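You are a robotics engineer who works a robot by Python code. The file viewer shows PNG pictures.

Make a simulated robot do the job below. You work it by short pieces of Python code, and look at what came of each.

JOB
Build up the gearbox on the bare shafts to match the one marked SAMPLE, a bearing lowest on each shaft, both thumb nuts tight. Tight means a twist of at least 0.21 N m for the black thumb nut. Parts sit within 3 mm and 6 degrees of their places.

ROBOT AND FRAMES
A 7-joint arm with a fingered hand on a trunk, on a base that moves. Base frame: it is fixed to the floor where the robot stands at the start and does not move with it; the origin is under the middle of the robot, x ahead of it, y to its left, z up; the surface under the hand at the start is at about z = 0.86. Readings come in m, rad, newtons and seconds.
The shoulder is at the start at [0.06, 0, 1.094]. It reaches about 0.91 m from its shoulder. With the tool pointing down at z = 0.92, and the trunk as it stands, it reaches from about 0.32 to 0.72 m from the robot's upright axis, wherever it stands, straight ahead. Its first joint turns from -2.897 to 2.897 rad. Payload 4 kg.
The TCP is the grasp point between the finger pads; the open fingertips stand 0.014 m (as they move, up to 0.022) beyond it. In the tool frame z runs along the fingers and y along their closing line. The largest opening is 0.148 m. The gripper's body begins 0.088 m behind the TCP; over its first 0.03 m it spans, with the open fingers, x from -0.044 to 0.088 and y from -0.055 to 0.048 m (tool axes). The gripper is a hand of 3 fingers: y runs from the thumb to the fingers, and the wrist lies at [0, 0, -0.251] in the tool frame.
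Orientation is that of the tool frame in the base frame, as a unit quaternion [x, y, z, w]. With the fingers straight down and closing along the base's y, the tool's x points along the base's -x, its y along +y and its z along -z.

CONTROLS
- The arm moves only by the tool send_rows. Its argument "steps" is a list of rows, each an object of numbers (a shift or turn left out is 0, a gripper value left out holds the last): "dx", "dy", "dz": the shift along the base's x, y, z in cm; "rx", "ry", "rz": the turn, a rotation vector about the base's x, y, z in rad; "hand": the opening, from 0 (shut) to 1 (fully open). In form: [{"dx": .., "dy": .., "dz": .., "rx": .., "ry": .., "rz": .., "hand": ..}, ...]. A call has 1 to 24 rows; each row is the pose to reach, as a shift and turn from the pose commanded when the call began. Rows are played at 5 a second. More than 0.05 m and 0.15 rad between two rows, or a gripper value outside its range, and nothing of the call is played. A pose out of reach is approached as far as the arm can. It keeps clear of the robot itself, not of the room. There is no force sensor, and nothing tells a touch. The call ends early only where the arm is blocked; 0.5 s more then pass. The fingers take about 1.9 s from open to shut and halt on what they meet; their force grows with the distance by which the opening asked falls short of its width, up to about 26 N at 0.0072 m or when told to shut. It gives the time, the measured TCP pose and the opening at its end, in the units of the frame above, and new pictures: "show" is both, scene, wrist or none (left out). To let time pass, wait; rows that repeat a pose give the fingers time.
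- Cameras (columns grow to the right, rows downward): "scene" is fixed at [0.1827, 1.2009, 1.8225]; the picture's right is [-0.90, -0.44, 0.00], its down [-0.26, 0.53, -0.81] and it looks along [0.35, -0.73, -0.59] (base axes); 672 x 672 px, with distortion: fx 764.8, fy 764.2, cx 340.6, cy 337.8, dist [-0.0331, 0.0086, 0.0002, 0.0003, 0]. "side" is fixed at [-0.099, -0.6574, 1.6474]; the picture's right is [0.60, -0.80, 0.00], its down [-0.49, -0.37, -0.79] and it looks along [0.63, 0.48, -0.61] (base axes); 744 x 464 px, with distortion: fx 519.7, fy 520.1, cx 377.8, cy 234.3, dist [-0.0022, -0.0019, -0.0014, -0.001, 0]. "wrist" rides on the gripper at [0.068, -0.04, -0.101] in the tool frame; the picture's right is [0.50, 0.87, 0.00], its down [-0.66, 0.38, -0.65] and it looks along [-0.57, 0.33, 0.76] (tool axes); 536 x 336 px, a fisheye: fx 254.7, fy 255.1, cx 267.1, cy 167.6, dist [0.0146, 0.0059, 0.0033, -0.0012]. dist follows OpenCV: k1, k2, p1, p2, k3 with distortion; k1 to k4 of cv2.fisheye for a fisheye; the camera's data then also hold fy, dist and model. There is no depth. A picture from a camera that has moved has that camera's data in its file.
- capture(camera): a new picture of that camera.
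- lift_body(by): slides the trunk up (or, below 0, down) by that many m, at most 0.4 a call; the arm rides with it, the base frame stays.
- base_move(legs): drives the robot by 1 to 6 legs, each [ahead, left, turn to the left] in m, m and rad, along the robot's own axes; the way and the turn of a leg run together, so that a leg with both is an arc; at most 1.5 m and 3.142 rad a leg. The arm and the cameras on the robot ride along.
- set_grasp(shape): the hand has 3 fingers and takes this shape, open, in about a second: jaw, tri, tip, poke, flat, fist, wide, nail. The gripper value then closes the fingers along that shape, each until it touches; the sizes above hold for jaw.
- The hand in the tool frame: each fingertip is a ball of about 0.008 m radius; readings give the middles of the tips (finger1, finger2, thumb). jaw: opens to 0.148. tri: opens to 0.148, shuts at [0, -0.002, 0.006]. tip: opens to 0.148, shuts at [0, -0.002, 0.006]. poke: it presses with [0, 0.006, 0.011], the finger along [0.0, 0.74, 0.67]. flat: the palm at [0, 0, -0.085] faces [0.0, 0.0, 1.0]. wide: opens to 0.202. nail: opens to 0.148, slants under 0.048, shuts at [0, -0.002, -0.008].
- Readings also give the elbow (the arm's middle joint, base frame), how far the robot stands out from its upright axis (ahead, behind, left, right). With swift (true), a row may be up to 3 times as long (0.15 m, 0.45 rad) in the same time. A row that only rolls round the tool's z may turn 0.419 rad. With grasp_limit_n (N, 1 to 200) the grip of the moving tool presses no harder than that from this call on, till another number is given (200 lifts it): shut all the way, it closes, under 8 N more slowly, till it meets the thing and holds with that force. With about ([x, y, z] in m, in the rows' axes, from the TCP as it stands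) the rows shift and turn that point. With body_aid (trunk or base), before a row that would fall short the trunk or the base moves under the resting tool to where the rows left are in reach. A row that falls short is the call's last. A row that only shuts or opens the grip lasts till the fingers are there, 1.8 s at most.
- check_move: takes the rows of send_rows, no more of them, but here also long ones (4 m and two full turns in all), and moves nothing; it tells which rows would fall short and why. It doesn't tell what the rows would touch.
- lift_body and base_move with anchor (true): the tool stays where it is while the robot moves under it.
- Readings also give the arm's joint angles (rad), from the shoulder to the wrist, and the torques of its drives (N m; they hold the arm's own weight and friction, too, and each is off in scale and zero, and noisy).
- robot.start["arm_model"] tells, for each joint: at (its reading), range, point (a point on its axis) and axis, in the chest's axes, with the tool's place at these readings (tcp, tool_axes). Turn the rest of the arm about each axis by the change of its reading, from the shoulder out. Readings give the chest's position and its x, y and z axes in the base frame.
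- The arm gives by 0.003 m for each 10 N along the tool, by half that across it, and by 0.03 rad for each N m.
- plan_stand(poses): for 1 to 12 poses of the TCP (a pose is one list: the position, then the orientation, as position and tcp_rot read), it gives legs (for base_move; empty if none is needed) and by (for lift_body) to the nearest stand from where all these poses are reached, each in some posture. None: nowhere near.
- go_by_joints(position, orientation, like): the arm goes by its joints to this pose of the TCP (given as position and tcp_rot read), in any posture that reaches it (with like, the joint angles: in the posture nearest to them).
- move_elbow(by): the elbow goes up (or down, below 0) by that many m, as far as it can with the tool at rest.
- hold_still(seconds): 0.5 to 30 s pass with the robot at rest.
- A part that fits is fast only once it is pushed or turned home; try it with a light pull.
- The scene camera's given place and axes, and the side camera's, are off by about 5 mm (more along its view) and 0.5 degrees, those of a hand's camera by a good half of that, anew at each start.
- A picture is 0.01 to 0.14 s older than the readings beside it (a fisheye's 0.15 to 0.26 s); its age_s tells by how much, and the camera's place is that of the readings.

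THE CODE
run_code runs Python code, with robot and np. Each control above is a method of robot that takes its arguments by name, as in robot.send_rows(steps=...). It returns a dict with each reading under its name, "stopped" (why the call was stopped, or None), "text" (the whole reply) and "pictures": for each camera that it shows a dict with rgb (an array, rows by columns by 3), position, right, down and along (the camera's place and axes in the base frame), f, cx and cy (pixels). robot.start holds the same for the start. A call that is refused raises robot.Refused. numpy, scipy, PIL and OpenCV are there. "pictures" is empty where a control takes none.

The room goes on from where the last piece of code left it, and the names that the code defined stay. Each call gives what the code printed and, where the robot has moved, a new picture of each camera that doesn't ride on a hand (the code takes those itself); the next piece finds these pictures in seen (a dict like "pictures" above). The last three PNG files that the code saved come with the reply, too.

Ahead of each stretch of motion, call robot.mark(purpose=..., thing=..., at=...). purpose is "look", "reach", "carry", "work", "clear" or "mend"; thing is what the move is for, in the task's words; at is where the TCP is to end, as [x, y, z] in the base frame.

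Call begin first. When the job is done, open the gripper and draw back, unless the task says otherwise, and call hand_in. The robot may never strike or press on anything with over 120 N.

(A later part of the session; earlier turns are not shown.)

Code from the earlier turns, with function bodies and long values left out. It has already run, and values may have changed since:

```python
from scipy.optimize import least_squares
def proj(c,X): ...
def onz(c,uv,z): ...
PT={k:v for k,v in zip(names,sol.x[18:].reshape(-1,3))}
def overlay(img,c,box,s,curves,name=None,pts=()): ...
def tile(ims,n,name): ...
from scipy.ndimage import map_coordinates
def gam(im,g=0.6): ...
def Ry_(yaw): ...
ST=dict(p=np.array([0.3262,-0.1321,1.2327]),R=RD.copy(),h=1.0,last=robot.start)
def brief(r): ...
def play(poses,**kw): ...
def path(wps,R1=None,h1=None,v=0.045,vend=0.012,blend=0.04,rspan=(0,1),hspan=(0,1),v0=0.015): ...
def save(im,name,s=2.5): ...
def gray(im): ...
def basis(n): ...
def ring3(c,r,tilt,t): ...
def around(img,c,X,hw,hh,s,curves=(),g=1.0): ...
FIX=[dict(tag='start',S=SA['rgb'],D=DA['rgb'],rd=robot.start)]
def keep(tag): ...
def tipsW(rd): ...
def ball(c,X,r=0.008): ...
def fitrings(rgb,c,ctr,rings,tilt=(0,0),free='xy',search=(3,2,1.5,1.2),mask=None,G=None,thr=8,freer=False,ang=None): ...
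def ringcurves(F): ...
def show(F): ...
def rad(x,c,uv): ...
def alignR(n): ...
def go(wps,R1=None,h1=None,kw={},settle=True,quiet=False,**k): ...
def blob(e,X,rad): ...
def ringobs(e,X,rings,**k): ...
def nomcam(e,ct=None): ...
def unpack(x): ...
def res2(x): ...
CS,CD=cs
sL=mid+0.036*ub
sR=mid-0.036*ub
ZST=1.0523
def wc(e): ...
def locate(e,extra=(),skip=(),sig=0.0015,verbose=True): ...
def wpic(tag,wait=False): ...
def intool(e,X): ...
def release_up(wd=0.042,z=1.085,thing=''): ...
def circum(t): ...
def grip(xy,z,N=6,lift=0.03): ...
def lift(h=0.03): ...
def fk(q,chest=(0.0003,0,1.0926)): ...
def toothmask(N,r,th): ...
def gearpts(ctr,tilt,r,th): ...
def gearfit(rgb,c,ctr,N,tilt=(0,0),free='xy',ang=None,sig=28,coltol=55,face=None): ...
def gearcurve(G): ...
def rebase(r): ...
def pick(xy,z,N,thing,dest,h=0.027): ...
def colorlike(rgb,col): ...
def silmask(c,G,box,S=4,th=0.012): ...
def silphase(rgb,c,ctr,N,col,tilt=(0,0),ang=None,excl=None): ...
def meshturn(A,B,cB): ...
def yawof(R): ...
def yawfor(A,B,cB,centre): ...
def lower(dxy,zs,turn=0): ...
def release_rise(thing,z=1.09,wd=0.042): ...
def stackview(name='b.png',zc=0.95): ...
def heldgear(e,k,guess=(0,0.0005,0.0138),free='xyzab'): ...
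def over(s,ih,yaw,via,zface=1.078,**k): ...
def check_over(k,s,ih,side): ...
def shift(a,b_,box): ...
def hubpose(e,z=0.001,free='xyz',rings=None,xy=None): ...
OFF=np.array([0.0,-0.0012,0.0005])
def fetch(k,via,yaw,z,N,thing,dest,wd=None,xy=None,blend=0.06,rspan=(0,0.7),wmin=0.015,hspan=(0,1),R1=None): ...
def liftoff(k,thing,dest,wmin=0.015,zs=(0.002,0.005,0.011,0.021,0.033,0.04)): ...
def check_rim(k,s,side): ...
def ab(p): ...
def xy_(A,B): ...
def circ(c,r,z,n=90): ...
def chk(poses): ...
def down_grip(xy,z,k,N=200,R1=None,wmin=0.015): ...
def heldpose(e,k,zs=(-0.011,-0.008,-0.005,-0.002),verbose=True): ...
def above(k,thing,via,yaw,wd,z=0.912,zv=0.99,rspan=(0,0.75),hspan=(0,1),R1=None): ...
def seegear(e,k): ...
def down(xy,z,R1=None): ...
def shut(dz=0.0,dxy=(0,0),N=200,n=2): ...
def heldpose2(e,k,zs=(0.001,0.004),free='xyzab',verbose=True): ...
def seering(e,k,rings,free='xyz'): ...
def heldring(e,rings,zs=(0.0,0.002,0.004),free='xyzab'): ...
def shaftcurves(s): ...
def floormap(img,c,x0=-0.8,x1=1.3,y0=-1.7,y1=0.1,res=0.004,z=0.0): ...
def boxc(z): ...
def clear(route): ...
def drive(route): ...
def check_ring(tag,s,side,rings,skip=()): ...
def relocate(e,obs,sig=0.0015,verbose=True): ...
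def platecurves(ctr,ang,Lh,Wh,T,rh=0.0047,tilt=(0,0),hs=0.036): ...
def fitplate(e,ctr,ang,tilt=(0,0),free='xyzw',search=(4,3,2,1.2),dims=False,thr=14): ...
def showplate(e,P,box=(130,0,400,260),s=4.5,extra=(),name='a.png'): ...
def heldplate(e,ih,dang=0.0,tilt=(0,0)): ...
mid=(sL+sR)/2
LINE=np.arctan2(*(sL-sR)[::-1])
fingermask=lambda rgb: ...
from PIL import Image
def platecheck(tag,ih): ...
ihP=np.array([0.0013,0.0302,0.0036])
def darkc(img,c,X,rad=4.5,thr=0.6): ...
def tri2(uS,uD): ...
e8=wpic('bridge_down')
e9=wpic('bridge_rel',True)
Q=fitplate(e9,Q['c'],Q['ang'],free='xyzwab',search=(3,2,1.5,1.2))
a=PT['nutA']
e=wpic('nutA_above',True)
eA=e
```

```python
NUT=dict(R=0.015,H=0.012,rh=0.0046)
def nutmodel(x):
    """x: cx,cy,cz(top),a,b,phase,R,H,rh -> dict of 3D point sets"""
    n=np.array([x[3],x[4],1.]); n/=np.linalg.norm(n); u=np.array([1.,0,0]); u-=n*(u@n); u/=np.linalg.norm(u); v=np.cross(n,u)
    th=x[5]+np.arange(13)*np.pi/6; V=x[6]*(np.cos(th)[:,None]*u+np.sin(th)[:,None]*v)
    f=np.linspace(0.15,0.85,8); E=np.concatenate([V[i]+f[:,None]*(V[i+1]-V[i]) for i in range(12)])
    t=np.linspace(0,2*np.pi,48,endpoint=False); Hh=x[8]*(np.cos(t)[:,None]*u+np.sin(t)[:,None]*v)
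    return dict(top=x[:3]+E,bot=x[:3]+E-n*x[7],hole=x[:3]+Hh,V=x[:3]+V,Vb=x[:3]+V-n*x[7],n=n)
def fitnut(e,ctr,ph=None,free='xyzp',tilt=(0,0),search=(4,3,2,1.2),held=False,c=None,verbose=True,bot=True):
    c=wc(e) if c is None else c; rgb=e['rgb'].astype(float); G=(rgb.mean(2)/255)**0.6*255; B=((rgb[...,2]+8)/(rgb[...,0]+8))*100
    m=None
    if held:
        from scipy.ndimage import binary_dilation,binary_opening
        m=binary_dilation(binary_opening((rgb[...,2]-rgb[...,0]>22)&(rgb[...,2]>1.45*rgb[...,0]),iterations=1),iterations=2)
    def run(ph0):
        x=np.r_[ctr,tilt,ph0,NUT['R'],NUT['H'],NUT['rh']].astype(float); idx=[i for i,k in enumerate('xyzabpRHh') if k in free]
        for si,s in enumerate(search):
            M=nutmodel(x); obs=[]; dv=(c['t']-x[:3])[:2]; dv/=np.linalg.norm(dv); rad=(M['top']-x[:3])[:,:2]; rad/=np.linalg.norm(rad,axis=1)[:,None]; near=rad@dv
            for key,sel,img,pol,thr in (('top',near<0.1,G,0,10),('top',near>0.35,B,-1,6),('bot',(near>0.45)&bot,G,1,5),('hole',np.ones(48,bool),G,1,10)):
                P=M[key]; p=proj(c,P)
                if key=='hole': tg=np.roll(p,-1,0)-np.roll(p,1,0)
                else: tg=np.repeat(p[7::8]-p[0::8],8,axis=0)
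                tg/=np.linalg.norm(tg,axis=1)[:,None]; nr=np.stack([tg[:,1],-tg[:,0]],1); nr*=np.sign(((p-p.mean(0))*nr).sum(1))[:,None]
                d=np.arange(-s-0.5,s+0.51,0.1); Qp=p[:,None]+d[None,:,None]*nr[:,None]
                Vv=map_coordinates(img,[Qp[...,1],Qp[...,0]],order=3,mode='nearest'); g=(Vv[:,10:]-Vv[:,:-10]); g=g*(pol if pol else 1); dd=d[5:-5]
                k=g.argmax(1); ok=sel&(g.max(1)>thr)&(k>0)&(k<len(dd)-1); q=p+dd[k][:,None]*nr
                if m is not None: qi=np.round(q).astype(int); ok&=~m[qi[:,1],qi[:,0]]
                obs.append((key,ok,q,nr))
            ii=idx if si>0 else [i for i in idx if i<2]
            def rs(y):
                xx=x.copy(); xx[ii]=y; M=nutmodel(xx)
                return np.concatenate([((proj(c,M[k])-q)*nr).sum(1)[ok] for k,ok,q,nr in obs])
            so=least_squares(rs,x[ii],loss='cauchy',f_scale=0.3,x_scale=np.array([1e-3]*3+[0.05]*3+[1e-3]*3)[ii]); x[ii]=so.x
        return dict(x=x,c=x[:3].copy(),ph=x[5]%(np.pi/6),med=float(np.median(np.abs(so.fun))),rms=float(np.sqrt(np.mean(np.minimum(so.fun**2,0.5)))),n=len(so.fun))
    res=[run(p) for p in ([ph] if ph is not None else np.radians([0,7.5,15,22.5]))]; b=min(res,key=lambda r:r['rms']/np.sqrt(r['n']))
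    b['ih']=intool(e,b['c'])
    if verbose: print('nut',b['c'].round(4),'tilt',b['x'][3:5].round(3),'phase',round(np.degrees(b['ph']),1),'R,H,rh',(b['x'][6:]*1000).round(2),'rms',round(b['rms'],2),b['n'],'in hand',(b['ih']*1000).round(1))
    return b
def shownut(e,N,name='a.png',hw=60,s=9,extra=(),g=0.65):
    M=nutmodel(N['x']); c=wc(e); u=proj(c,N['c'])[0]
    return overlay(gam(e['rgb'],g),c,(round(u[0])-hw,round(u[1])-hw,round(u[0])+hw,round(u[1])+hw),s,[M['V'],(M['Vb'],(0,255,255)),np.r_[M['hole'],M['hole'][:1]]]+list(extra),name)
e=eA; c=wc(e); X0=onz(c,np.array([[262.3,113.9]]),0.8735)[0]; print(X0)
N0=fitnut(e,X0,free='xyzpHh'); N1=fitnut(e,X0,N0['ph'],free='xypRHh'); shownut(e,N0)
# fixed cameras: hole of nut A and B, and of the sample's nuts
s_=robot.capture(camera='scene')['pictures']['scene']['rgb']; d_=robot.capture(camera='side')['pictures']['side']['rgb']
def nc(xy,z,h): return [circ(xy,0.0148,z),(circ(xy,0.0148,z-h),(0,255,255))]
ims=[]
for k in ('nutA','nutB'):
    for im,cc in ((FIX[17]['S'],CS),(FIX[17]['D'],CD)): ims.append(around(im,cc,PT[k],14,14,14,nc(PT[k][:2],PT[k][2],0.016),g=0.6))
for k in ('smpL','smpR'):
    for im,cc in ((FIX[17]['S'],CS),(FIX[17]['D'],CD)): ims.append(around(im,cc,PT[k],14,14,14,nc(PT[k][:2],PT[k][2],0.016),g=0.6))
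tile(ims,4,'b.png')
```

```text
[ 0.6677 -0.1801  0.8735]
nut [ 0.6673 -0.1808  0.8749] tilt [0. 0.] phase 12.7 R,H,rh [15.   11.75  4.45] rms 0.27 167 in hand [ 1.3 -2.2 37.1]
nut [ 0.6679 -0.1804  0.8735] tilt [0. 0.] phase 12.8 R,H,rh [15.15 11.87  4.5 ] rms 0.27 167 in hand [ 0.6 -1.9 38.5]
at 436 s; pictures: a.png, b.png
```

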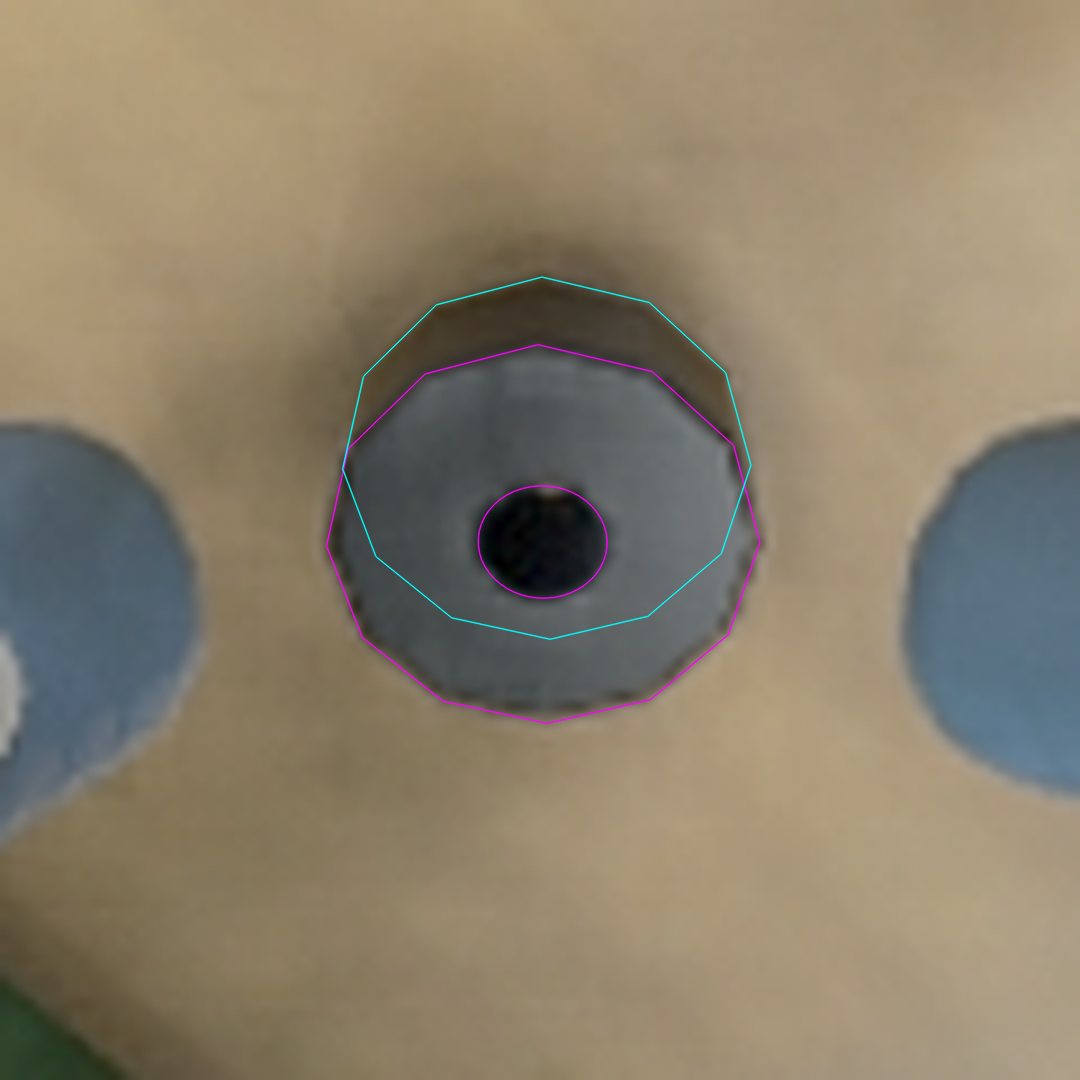

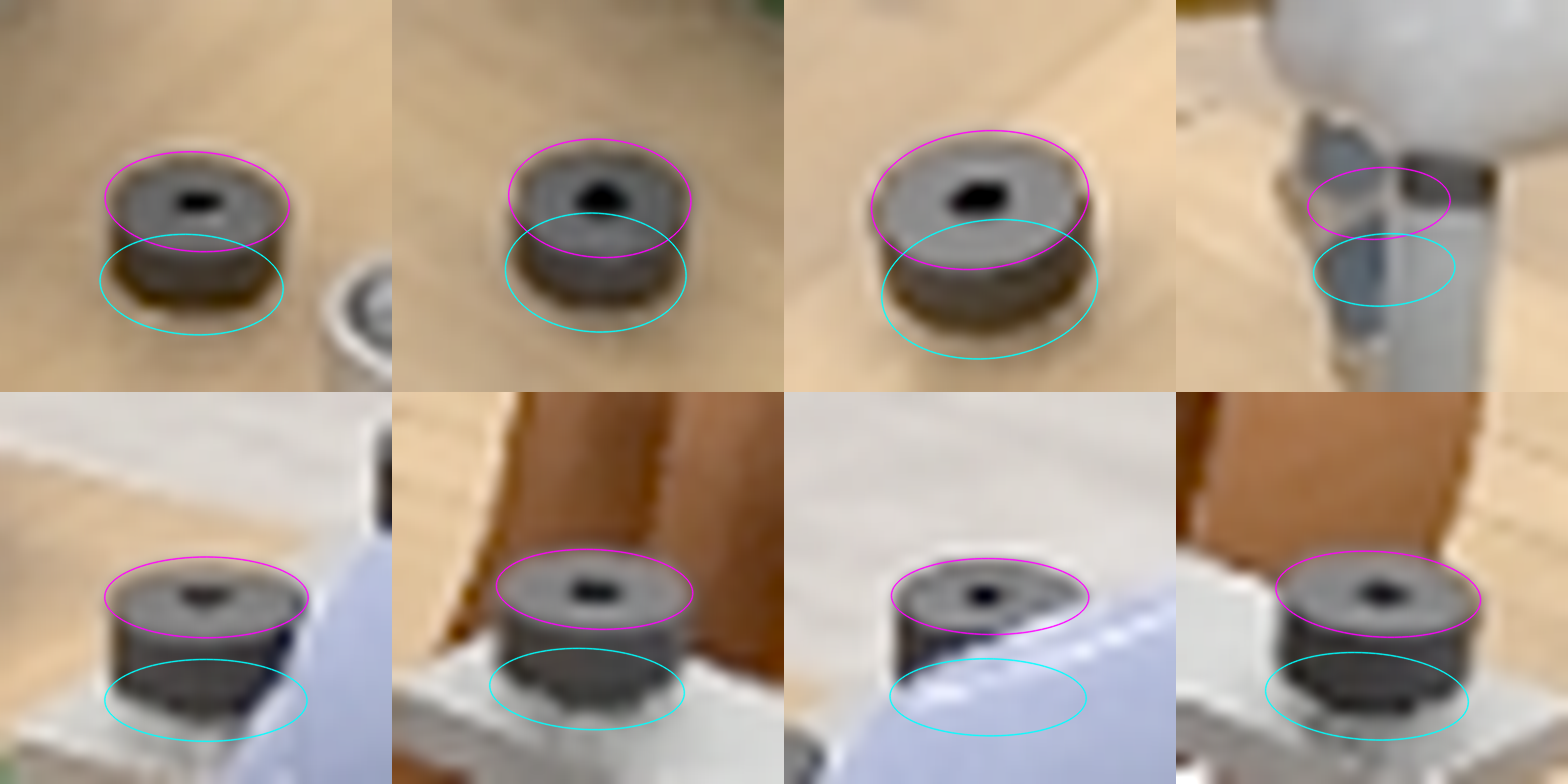

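```python
NUT.update(R=0.0149,H=0.0118,rh=0.00445)
R1=Ry_(27.7); chk([(np.array([0.667,-0.181,0.895]),R1),(np.array([0.667,-0.181,0.8752]),R1)])
ps=path([[0.667,-0.181,0.897],[0.667,-0.181,0.8752]],R1,None,blend=0.01,v0=0.010,vend=0.006,rspan=(0,0.6))
r=play(ps+[(ps[-1][0],ps[-1][1],None)]); brief(r)
e1=wpic('nutA_down')
r=shut(N=20,n=4); print(circum(r['fingertips']))
e2=wpic('nutA_shut')
N1=fitnut(e1,np.array([0.667,-0.181,0.8762]),N0['ph'],held=True)
N2=fitnut(e2,N1['c'],N1['ph'],held=True); shownut(e2,N2,hw=70,s=8)
```

```text
every row is in reach
fingertips at the last pose, as now bent (base frame): [[0.636, -0.179, 0.871], [0.684, -0.154, 0.871], [0.682, -0.207, 0.871]]
t 436.9 pos [0.6679, -0.18, 0.876] err mm [0.9 1.  0.8] rot err [0.005 0.003 0.009] w 0.0453 stopped None
   tips [[0.0273, 0.0163, 0.0057], [-0.0269, 0.0148, 0.0058], [-0.0002, -0.031, 0.0057]] q [0.972, 1.096, 0.175, 1.073, -0.183, 0.995, -2.859] tq [-0.26, -20.37, 0.8, -6.01, -0.04, -0.11, 0.09] chest [0.2265, 0.2876, 1.1553]
t 438.7 pos [0.6678, -0.1799, 0.8763] err mm [0.8 1.1 1.1] rot err [0.005 0.003 0.009] w 0.0249 stopped None
   tips [[0.0175, 0.0106, 0.0048], [-0.0161, 0.0096, 0.0048], [-0.0003, -0.0189, 0.0059]] q [0.972, 1.094, 0.175, 1.075, -0.183, 0.993, -2.857] tq [-0.19, -20.1, 1.27, -6.26, -0.06, -0.04, 0.03] chest [0.2264, 0.2877, 1.1553]
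(array([0.001 , 0.0004]), np.float64(0.019386159704532866))
nut [ 0.6675 -0.18    0.8746] tilt [0. 0.] phase 12.1 R,H,rh [14.9  11.8   4.45] rms 0.37 168 in hand [-0.9  0.7  0.6]
nut [ 0.6659 -0.1808  0.877 ] tilt [0. 0.] phase 12.1 R,H,rh [14.9  11.8   4.45] rms 0.41 121 in hand [ 0.9  0.7 -1.8]
at 439 s; pictures: scene, side, a.png
```

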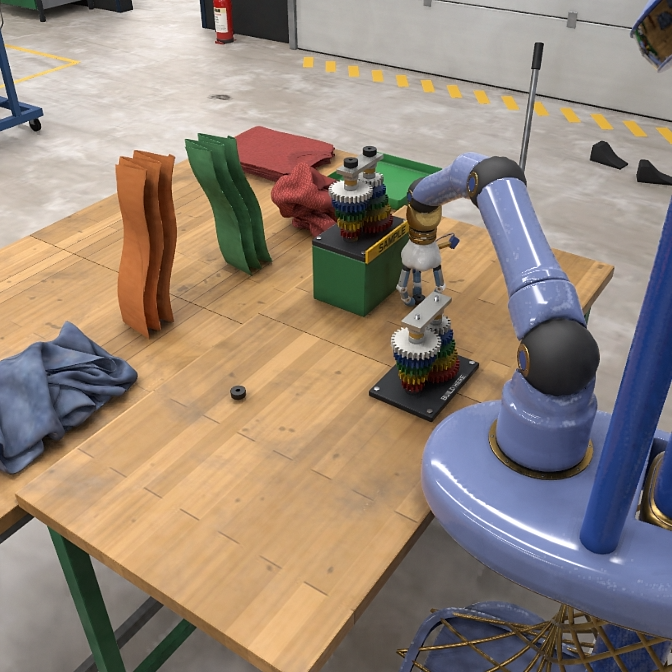

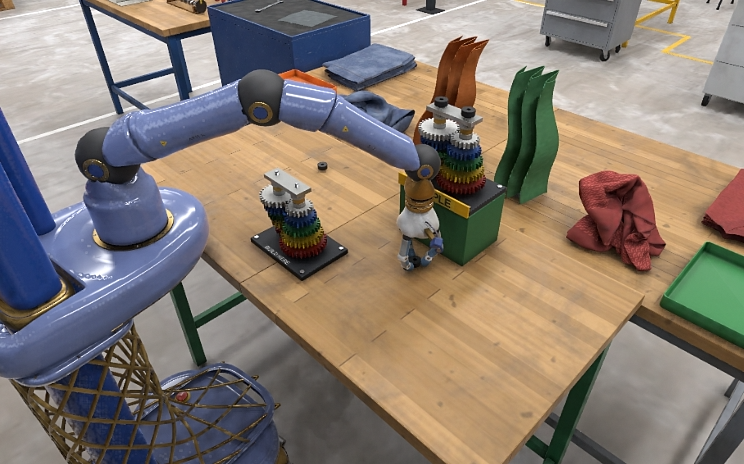

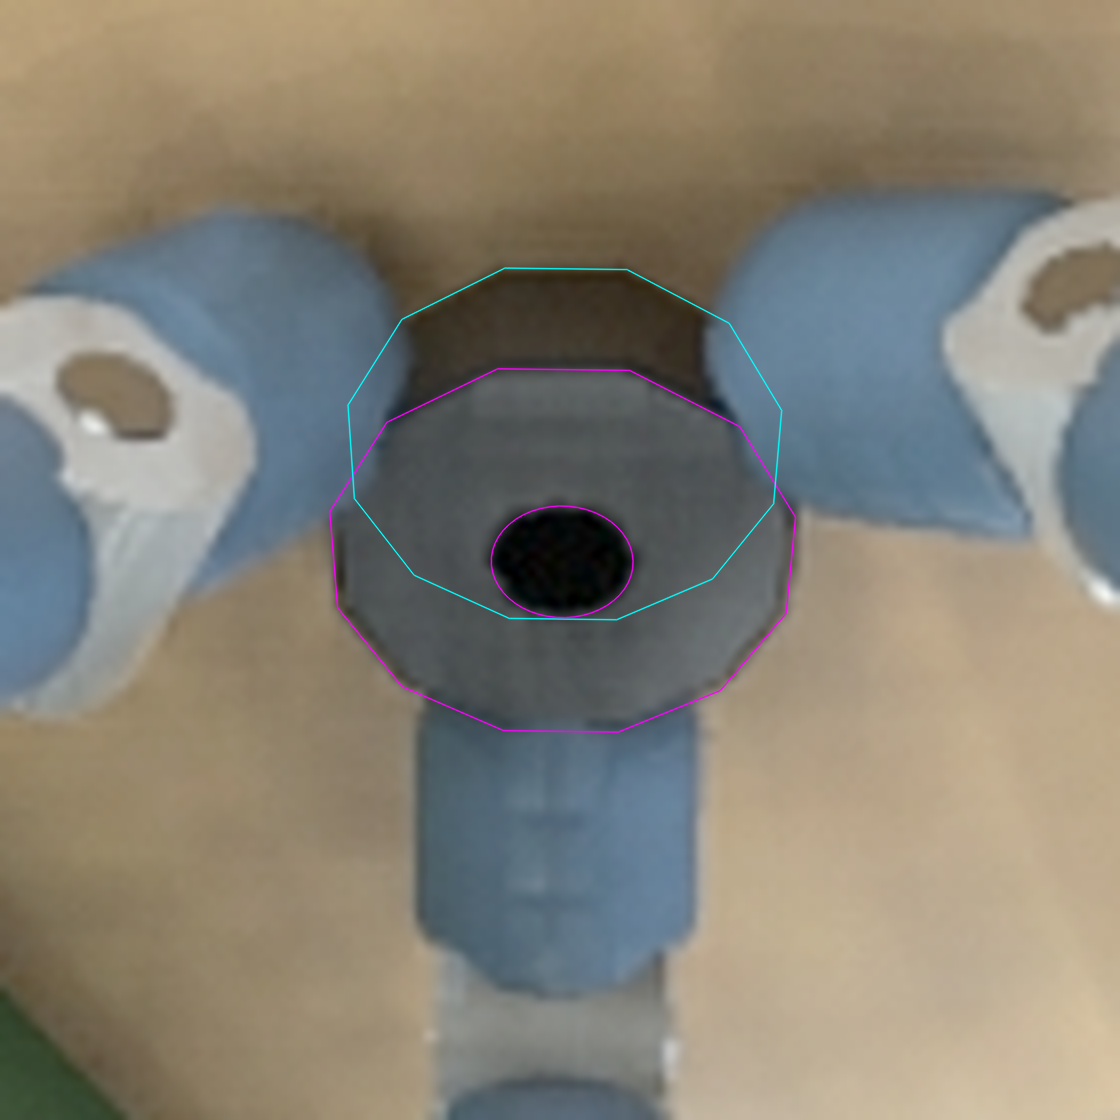

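```python
Pb=fitplate(e9,np.array([0.5541,0.0907,1.0412]),np.radians(81.48),free='xyzw',search=(3,2,1.5,1.2))
e=liftoff('nutA','black thumb nut',[sR[0],sR[1],1.066],wmin=0.018,zs=(0.002,0.006,0.012,0.021,0.03))
ihN=np.array([0.0005,0.0006,-0.001]); R1=Ry_(33)
tgt=np.r_[sR,1.0775]-R1@ihN-OFF
go([[0.655,-0.165,0.96],[0.585,-0.03,1.092],[tgt[0]+0.003,tgt[1]-0.008,1.088],tgt],R1,v=0.02,v0=0.008,vend=0.006,blend=0.05,settle=False)
e=wpic('nutA_over',True); eo=e; brief(ST['last'])
No=fitnut(e,ST['p']+ST['R']@ihN,N2['ph']+np.radians(33-27.7),held=True)
Q=fitplate(e,Pb['c'],Pb['ang'],free='xyw',search=(5,3)); Q=fitplate(e,Q['c'],Q['ang'],free='xyzwab',search=(3,2,1.5,1.2))
M=nutmodel(No['x'])
showplate(e,Q,box=(130,0,430,250),s=4.2,extra=[M['V'],M['hole']]+shaftcurves(sL)[2:]+shaftcurves(sR)[2:])
stackview(zc=1.03)
```

```text
plate [0.5542 0.0907 1.0409] ang 81.56 tilt [0. 0.] dims [59.8  19.8   4.78] med 0.11 180 in hand [ 1.2 28.5 44.9]
t 440.1 pos [0.6678, -0.1796, 0.9077] err mm [0.8 1.4 2.5] rot err [0.003 0.003 0.009] w 0.0251 stopped None
   tips [[0.0175, 0.0106, 0.0048], [-0.0161, 0.0096, 0.0048], [-0.0001, -0.0198, 0.0043]] q [0.977, 1.04, 0.182, 1.087, -0.18, 1.037, -2.859] tq [-0.32, -19.57, 1.0, -6.92, -0.05, 0.02, 0.04] chest [0.2263, 0.2877, 1.1553]
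circum (array([ 0.001 , -0.0001]), np.float64(0.019686084345504742))
t 444.5 pos [0.5498, 0.0581, 1.0781] err mm [-0.6  2.4  1.6] rot err [ 0.004 -0.005  0.006] w 0.0251 stopped None
   tips [[0.0175, 0.0106, 0.0048], [-0.017, 0.01, 0.0061], [-0.0001, -0.0198, 0.0043]] q [1.016, 0.089, 0.312, 2.107, -0.024, 0.953, -2.847] tq [-0.37, -8.23, -0.16, -6.47, 0.0, 0.07, 0.02] chest [0.2263, 0.2878, 1.1553]
t 445.0 pos [0.5498, 0.058, 1.0782] err mm [-0.6  2.3  1.7] rot err [ 0.006 -0.005  0.006] w 0.0251 stopped None
   tips [[0.0175, 0.0106, 0.0048], [-0.017, 0.01, 0.0061], [-0.0001, -0.0198, 0.0043]] q [1.016, 0.089, 0.312, 2.105, -0.024, 0.953, -2.847] tq [-0.15, -8.12, 0.04, -6.57, -0.02, -0.06, 0.03] chest [0.2263, 0.2878, 1.1553]
nut [0.5494 0.0558 1.0783] tilt [0. 0.] phase 18.3 R,H,rh [14.9  11.8   4.45] rms 0.37 117 in hand [ 0.8  0.6 -1.8]
plate [0.5543 0.0904 1.0409] ang 81.46 tilt [0. 0.] dims [59.8  19.8   4.78] med 0.19 133 in hand [-22.1  26.9  35.6]
plate [0.5543 0.0904 1.0408] ang 81.45 tilt [ 0.003 -0.001] dims [59.8  19.8   4.78] med 0.19 122 in hand [-22.2  27.   35.7]
at 445 s; pictures: scene, side, a.png, b.png
```

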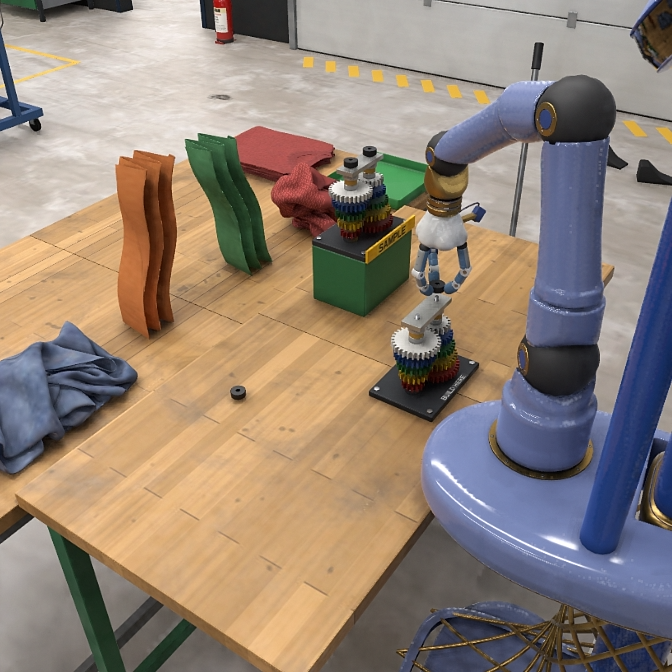

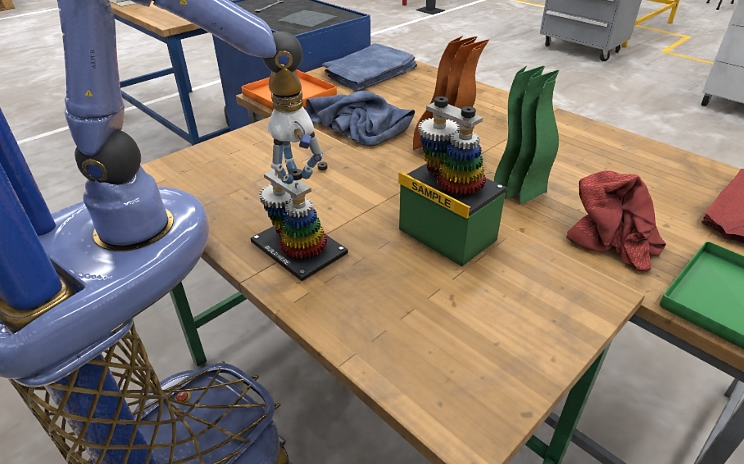

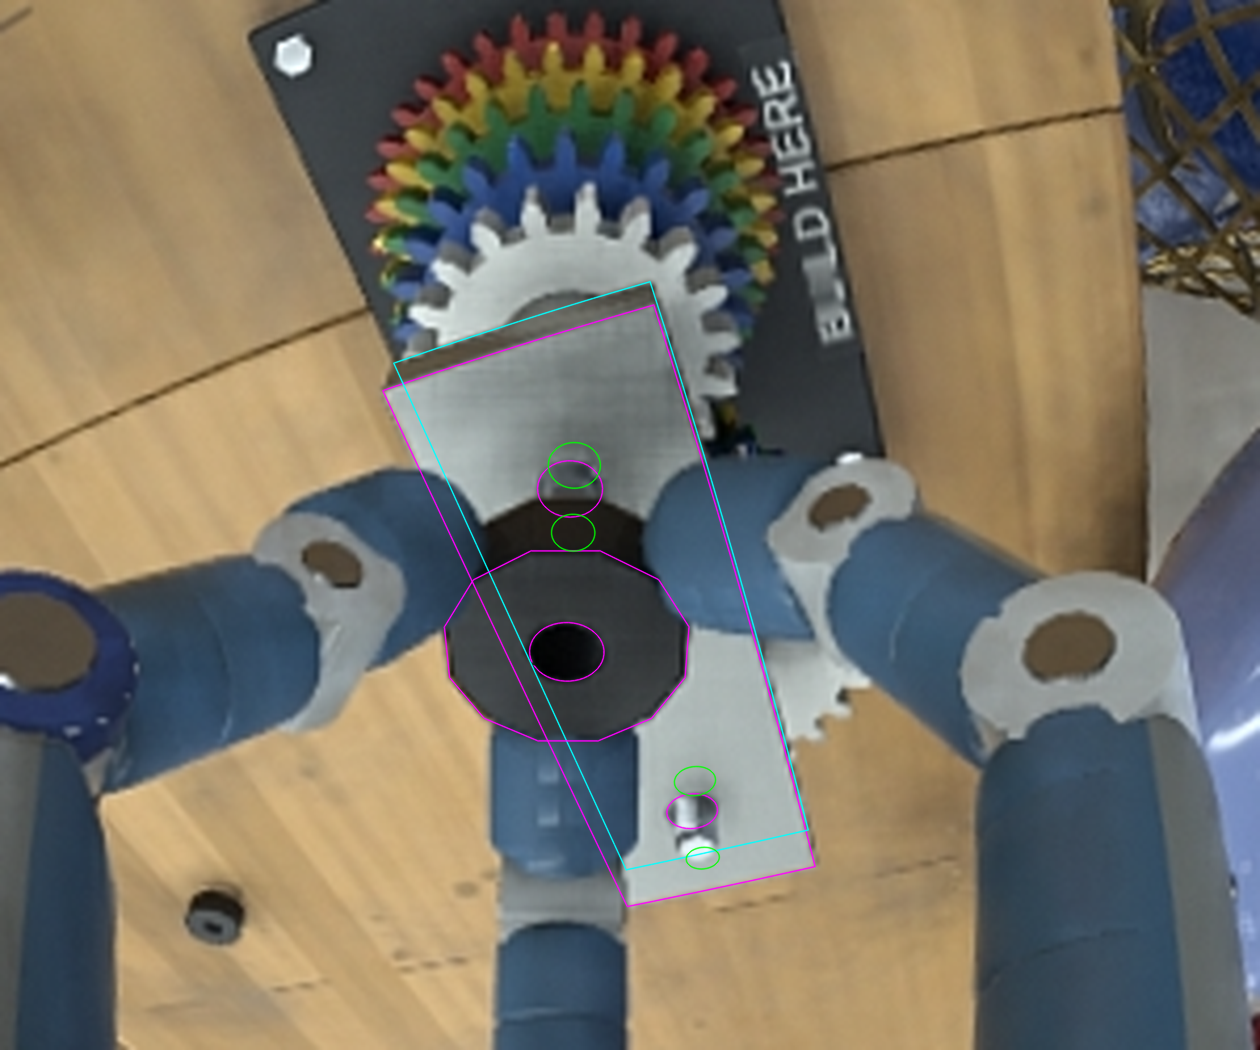

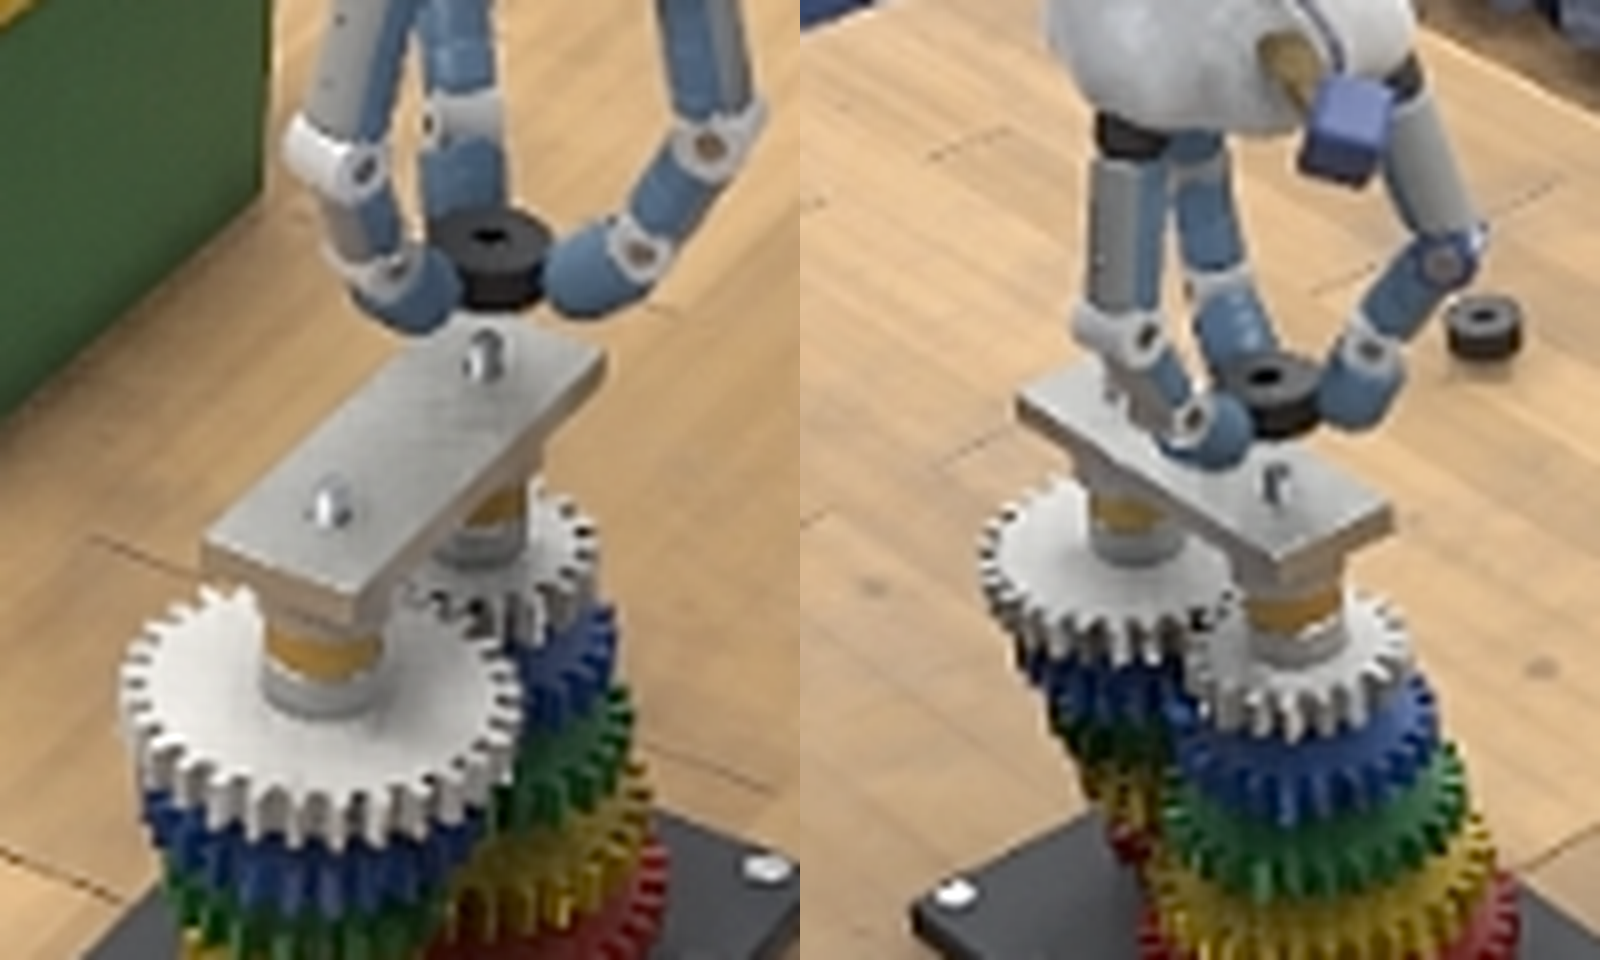

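```python
F=FIX[-1]
def nuthole(F,X):
    uS=darkc(F['S'],CS,X,3.6); uD=darkc(F['D'],CD,X,3.0); T=tri2(uS,uD); return T,uS,uD
T,uS,uD=nuthole(F,np.r_[sR,1.079]); print(T,(T[0][:2]-sR)*1000)
tile([around(F[a],cc,np.r_[sR,1.064],20,22,18,[circ(sR,0.0045,T[0][2]),circ(sR,0.0147,T[0][2]),(circ(sR,0.0147,T[0][2]-0.012),(0,255,255)),circ(sR,0.003,ZST),circ(sR,0.0048,1.0412)],g=0.6) for a,cc in (('S',CS),('D',CD))],2,'b.png')
Nt=fitnut(eo,No['c'],No['ph'],held=True,free='xyzabp',search=(2,1.5,1.2)); shownut(eo,Nt,hw=50,s=10,g=0.55)
```

```text
(array([0.5495, 0.0566, 1.079 ]), np.float64(0.048046166742552784), np.float64(0.0415333299161227)) [0.8379 1.0808]
nut [0.5494 0.0558 1.0782] tilt [-0.023 -0.007] phase 18.1 R,H,rh [14.9  11.8   4.45] rms 0.35 116 in hand [ 0.8  0.6 -1.7]
at 445 s; pictures: b.png, a.png
```

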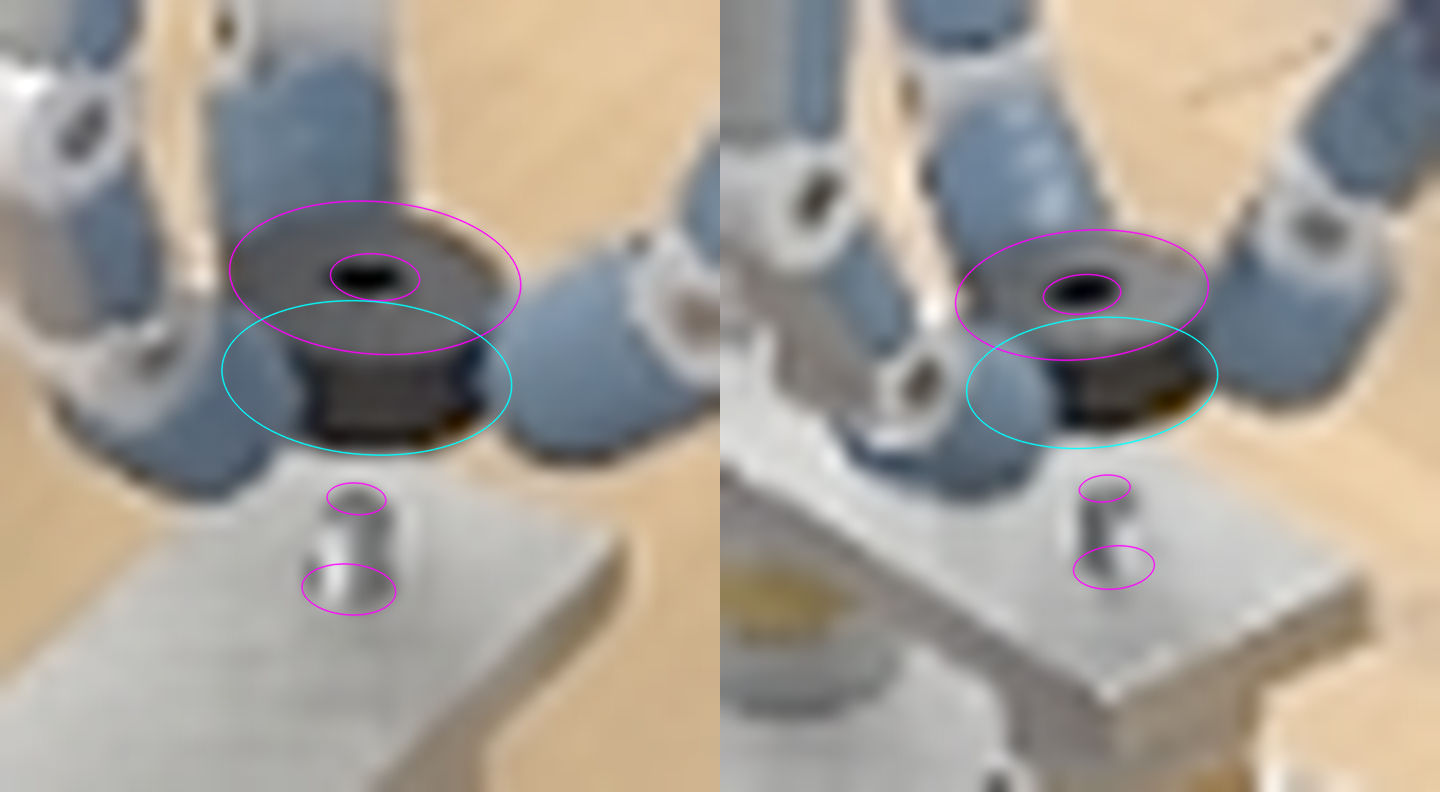

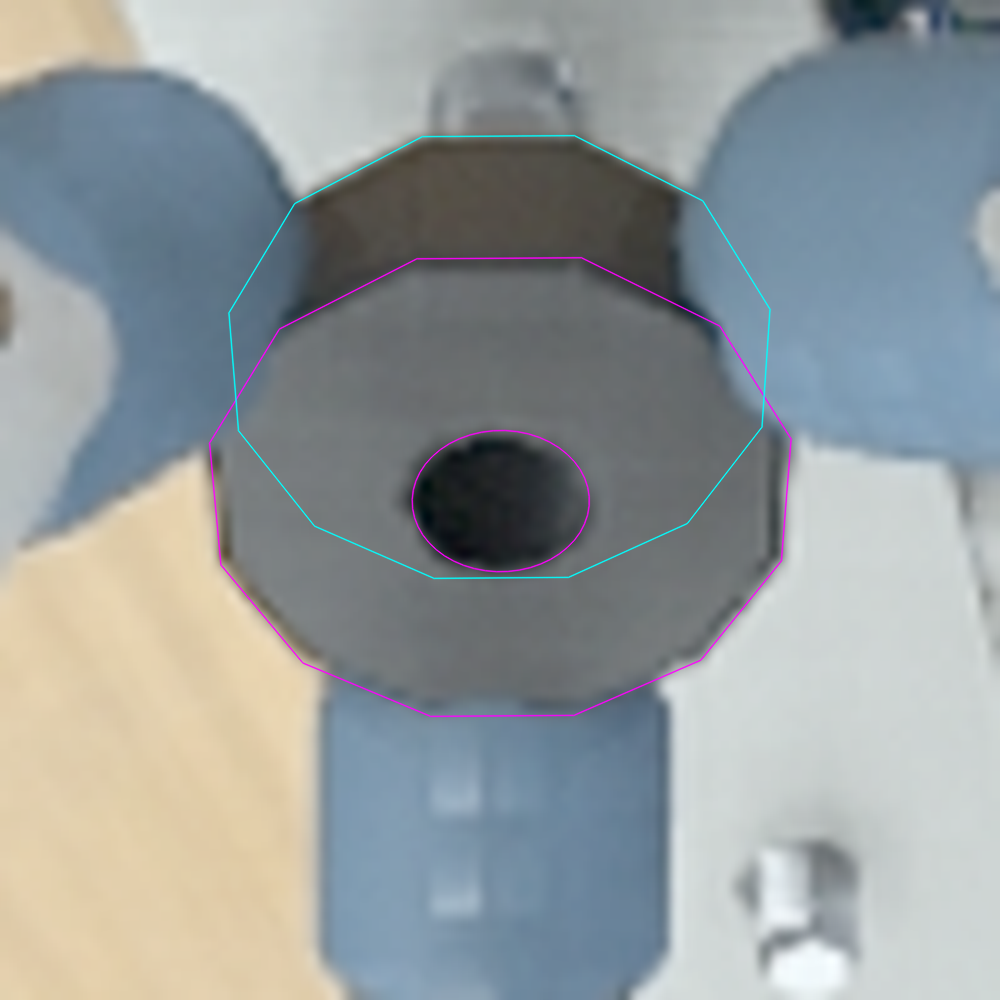

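```python
r0=ST['last']
r=lower([-0.0007,-0.0010],(1.073,1.069,1.066,1.0635,1.0615,1.060,1.059))
e=wpic('nutA_on',True); brief(ST['last'])
def nutstate(e,ph,ih=(0.0008,0.0006,-0.0018),s=sR,show=True):
    N=fitnut(e,e['cp']+e['cR']@np.array(ih),ph,held=True,search=(3,2,1.5,1.2))
    Q=fitplate(e,Pb['c'],Pb['ang'],free='xyw',search=(5,3)); Q=fitplate(e,Q['c'],Q['ang'],free='xyzw',search=(3,2,1.5,1.2))
    sg=1 if s is sL else -1; hole=Q['c']+sg*0.036*np.array([np.cos(Q['ang']),np.sin(Q['ang']),0])
    print('nut top - bridge hole (mm)',((N['c']-hole)*1000).round(1))
    M=nutmodel(N['x'])
    if show: showplate(e,Q,box=(130,0,430,250),s=4.2,extra=[M['V'],M['hole']])
    return N,Q
Nn,Q=nutstate(e,No['ph'])
stackview(zc=1.03); T,_,_=nuthole(FIX[-1],np.r_[sR,1.063]); print(T)
```

```text
t 446.9 pos [0.5498, 0.0546, 1.0626] err mm [ 0.1 -0.1  3.6] rot err [ 0.004 -0.005  0.006] w 0.0255 stopped None
   tips [[0.0175, 0.0106, 0.0048], [-0.0157, 0.0096, 0.0053], [-0.0007, -0.0178, 0.0051]] q [1.012, 0.117, 0.309, 2.129, -0.035, 0.902, -2.841] tq [-0.07, -7.32, -0.04, -4.83, -0.15, -0.1, 0.05] chest [0.2261, 0.288, 1.1554]
t 447.4 pos [0.5498, 0.0546, 1.0625] err mm [ 0.1 -0.1  3.5] rot err [ 0.004 -0.005  0.006] w 0.0254 stopped None
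   tips [[0.0175, 0.0106, 0.0048], [-0.0157, 0.0096, 0.0053], [-0.0007, -0.0178, 0.0051]] q [1.012, 0.117, 0.309, 2.129, -0.035, 0.902, -2.841] tq [-0.08, -7.26, 0.12, -4.79, -0.1, -0.05, 0.02] chest [0.2261, 0.2879, 1.1553]
nut [0.5487 0.0551 1.0617] tilt [0. 0.] phase 18.2 R,H,rh [14.9  11.8   4.45] rms 0.35 100 in hand [ 0.7  0.8 -2.7]
plate [0.554  0.0902 1.0409] ang 81.49 tilt [0. 0.] dims [59.8  19.8   4.78] med 0.24 109 in hand [-22.9  27.4  18.1]
plate [0.5541 0.0907 1.0397] ang 81.49 tilt [0. 0.] dims [59.8  19.8   4.78] med 0.19 107 in hand [-23.3  27.8  19.3]
nut top - bridge hole (mm) [-0.1 -0.1 22. ]
(array([0.5485, 0.0554, 1.0637]), np.float64(0.008542823718851743), np.float64(0.007377389586660614))
at 447 s; pictures: scene, side, a.png, b.png
```

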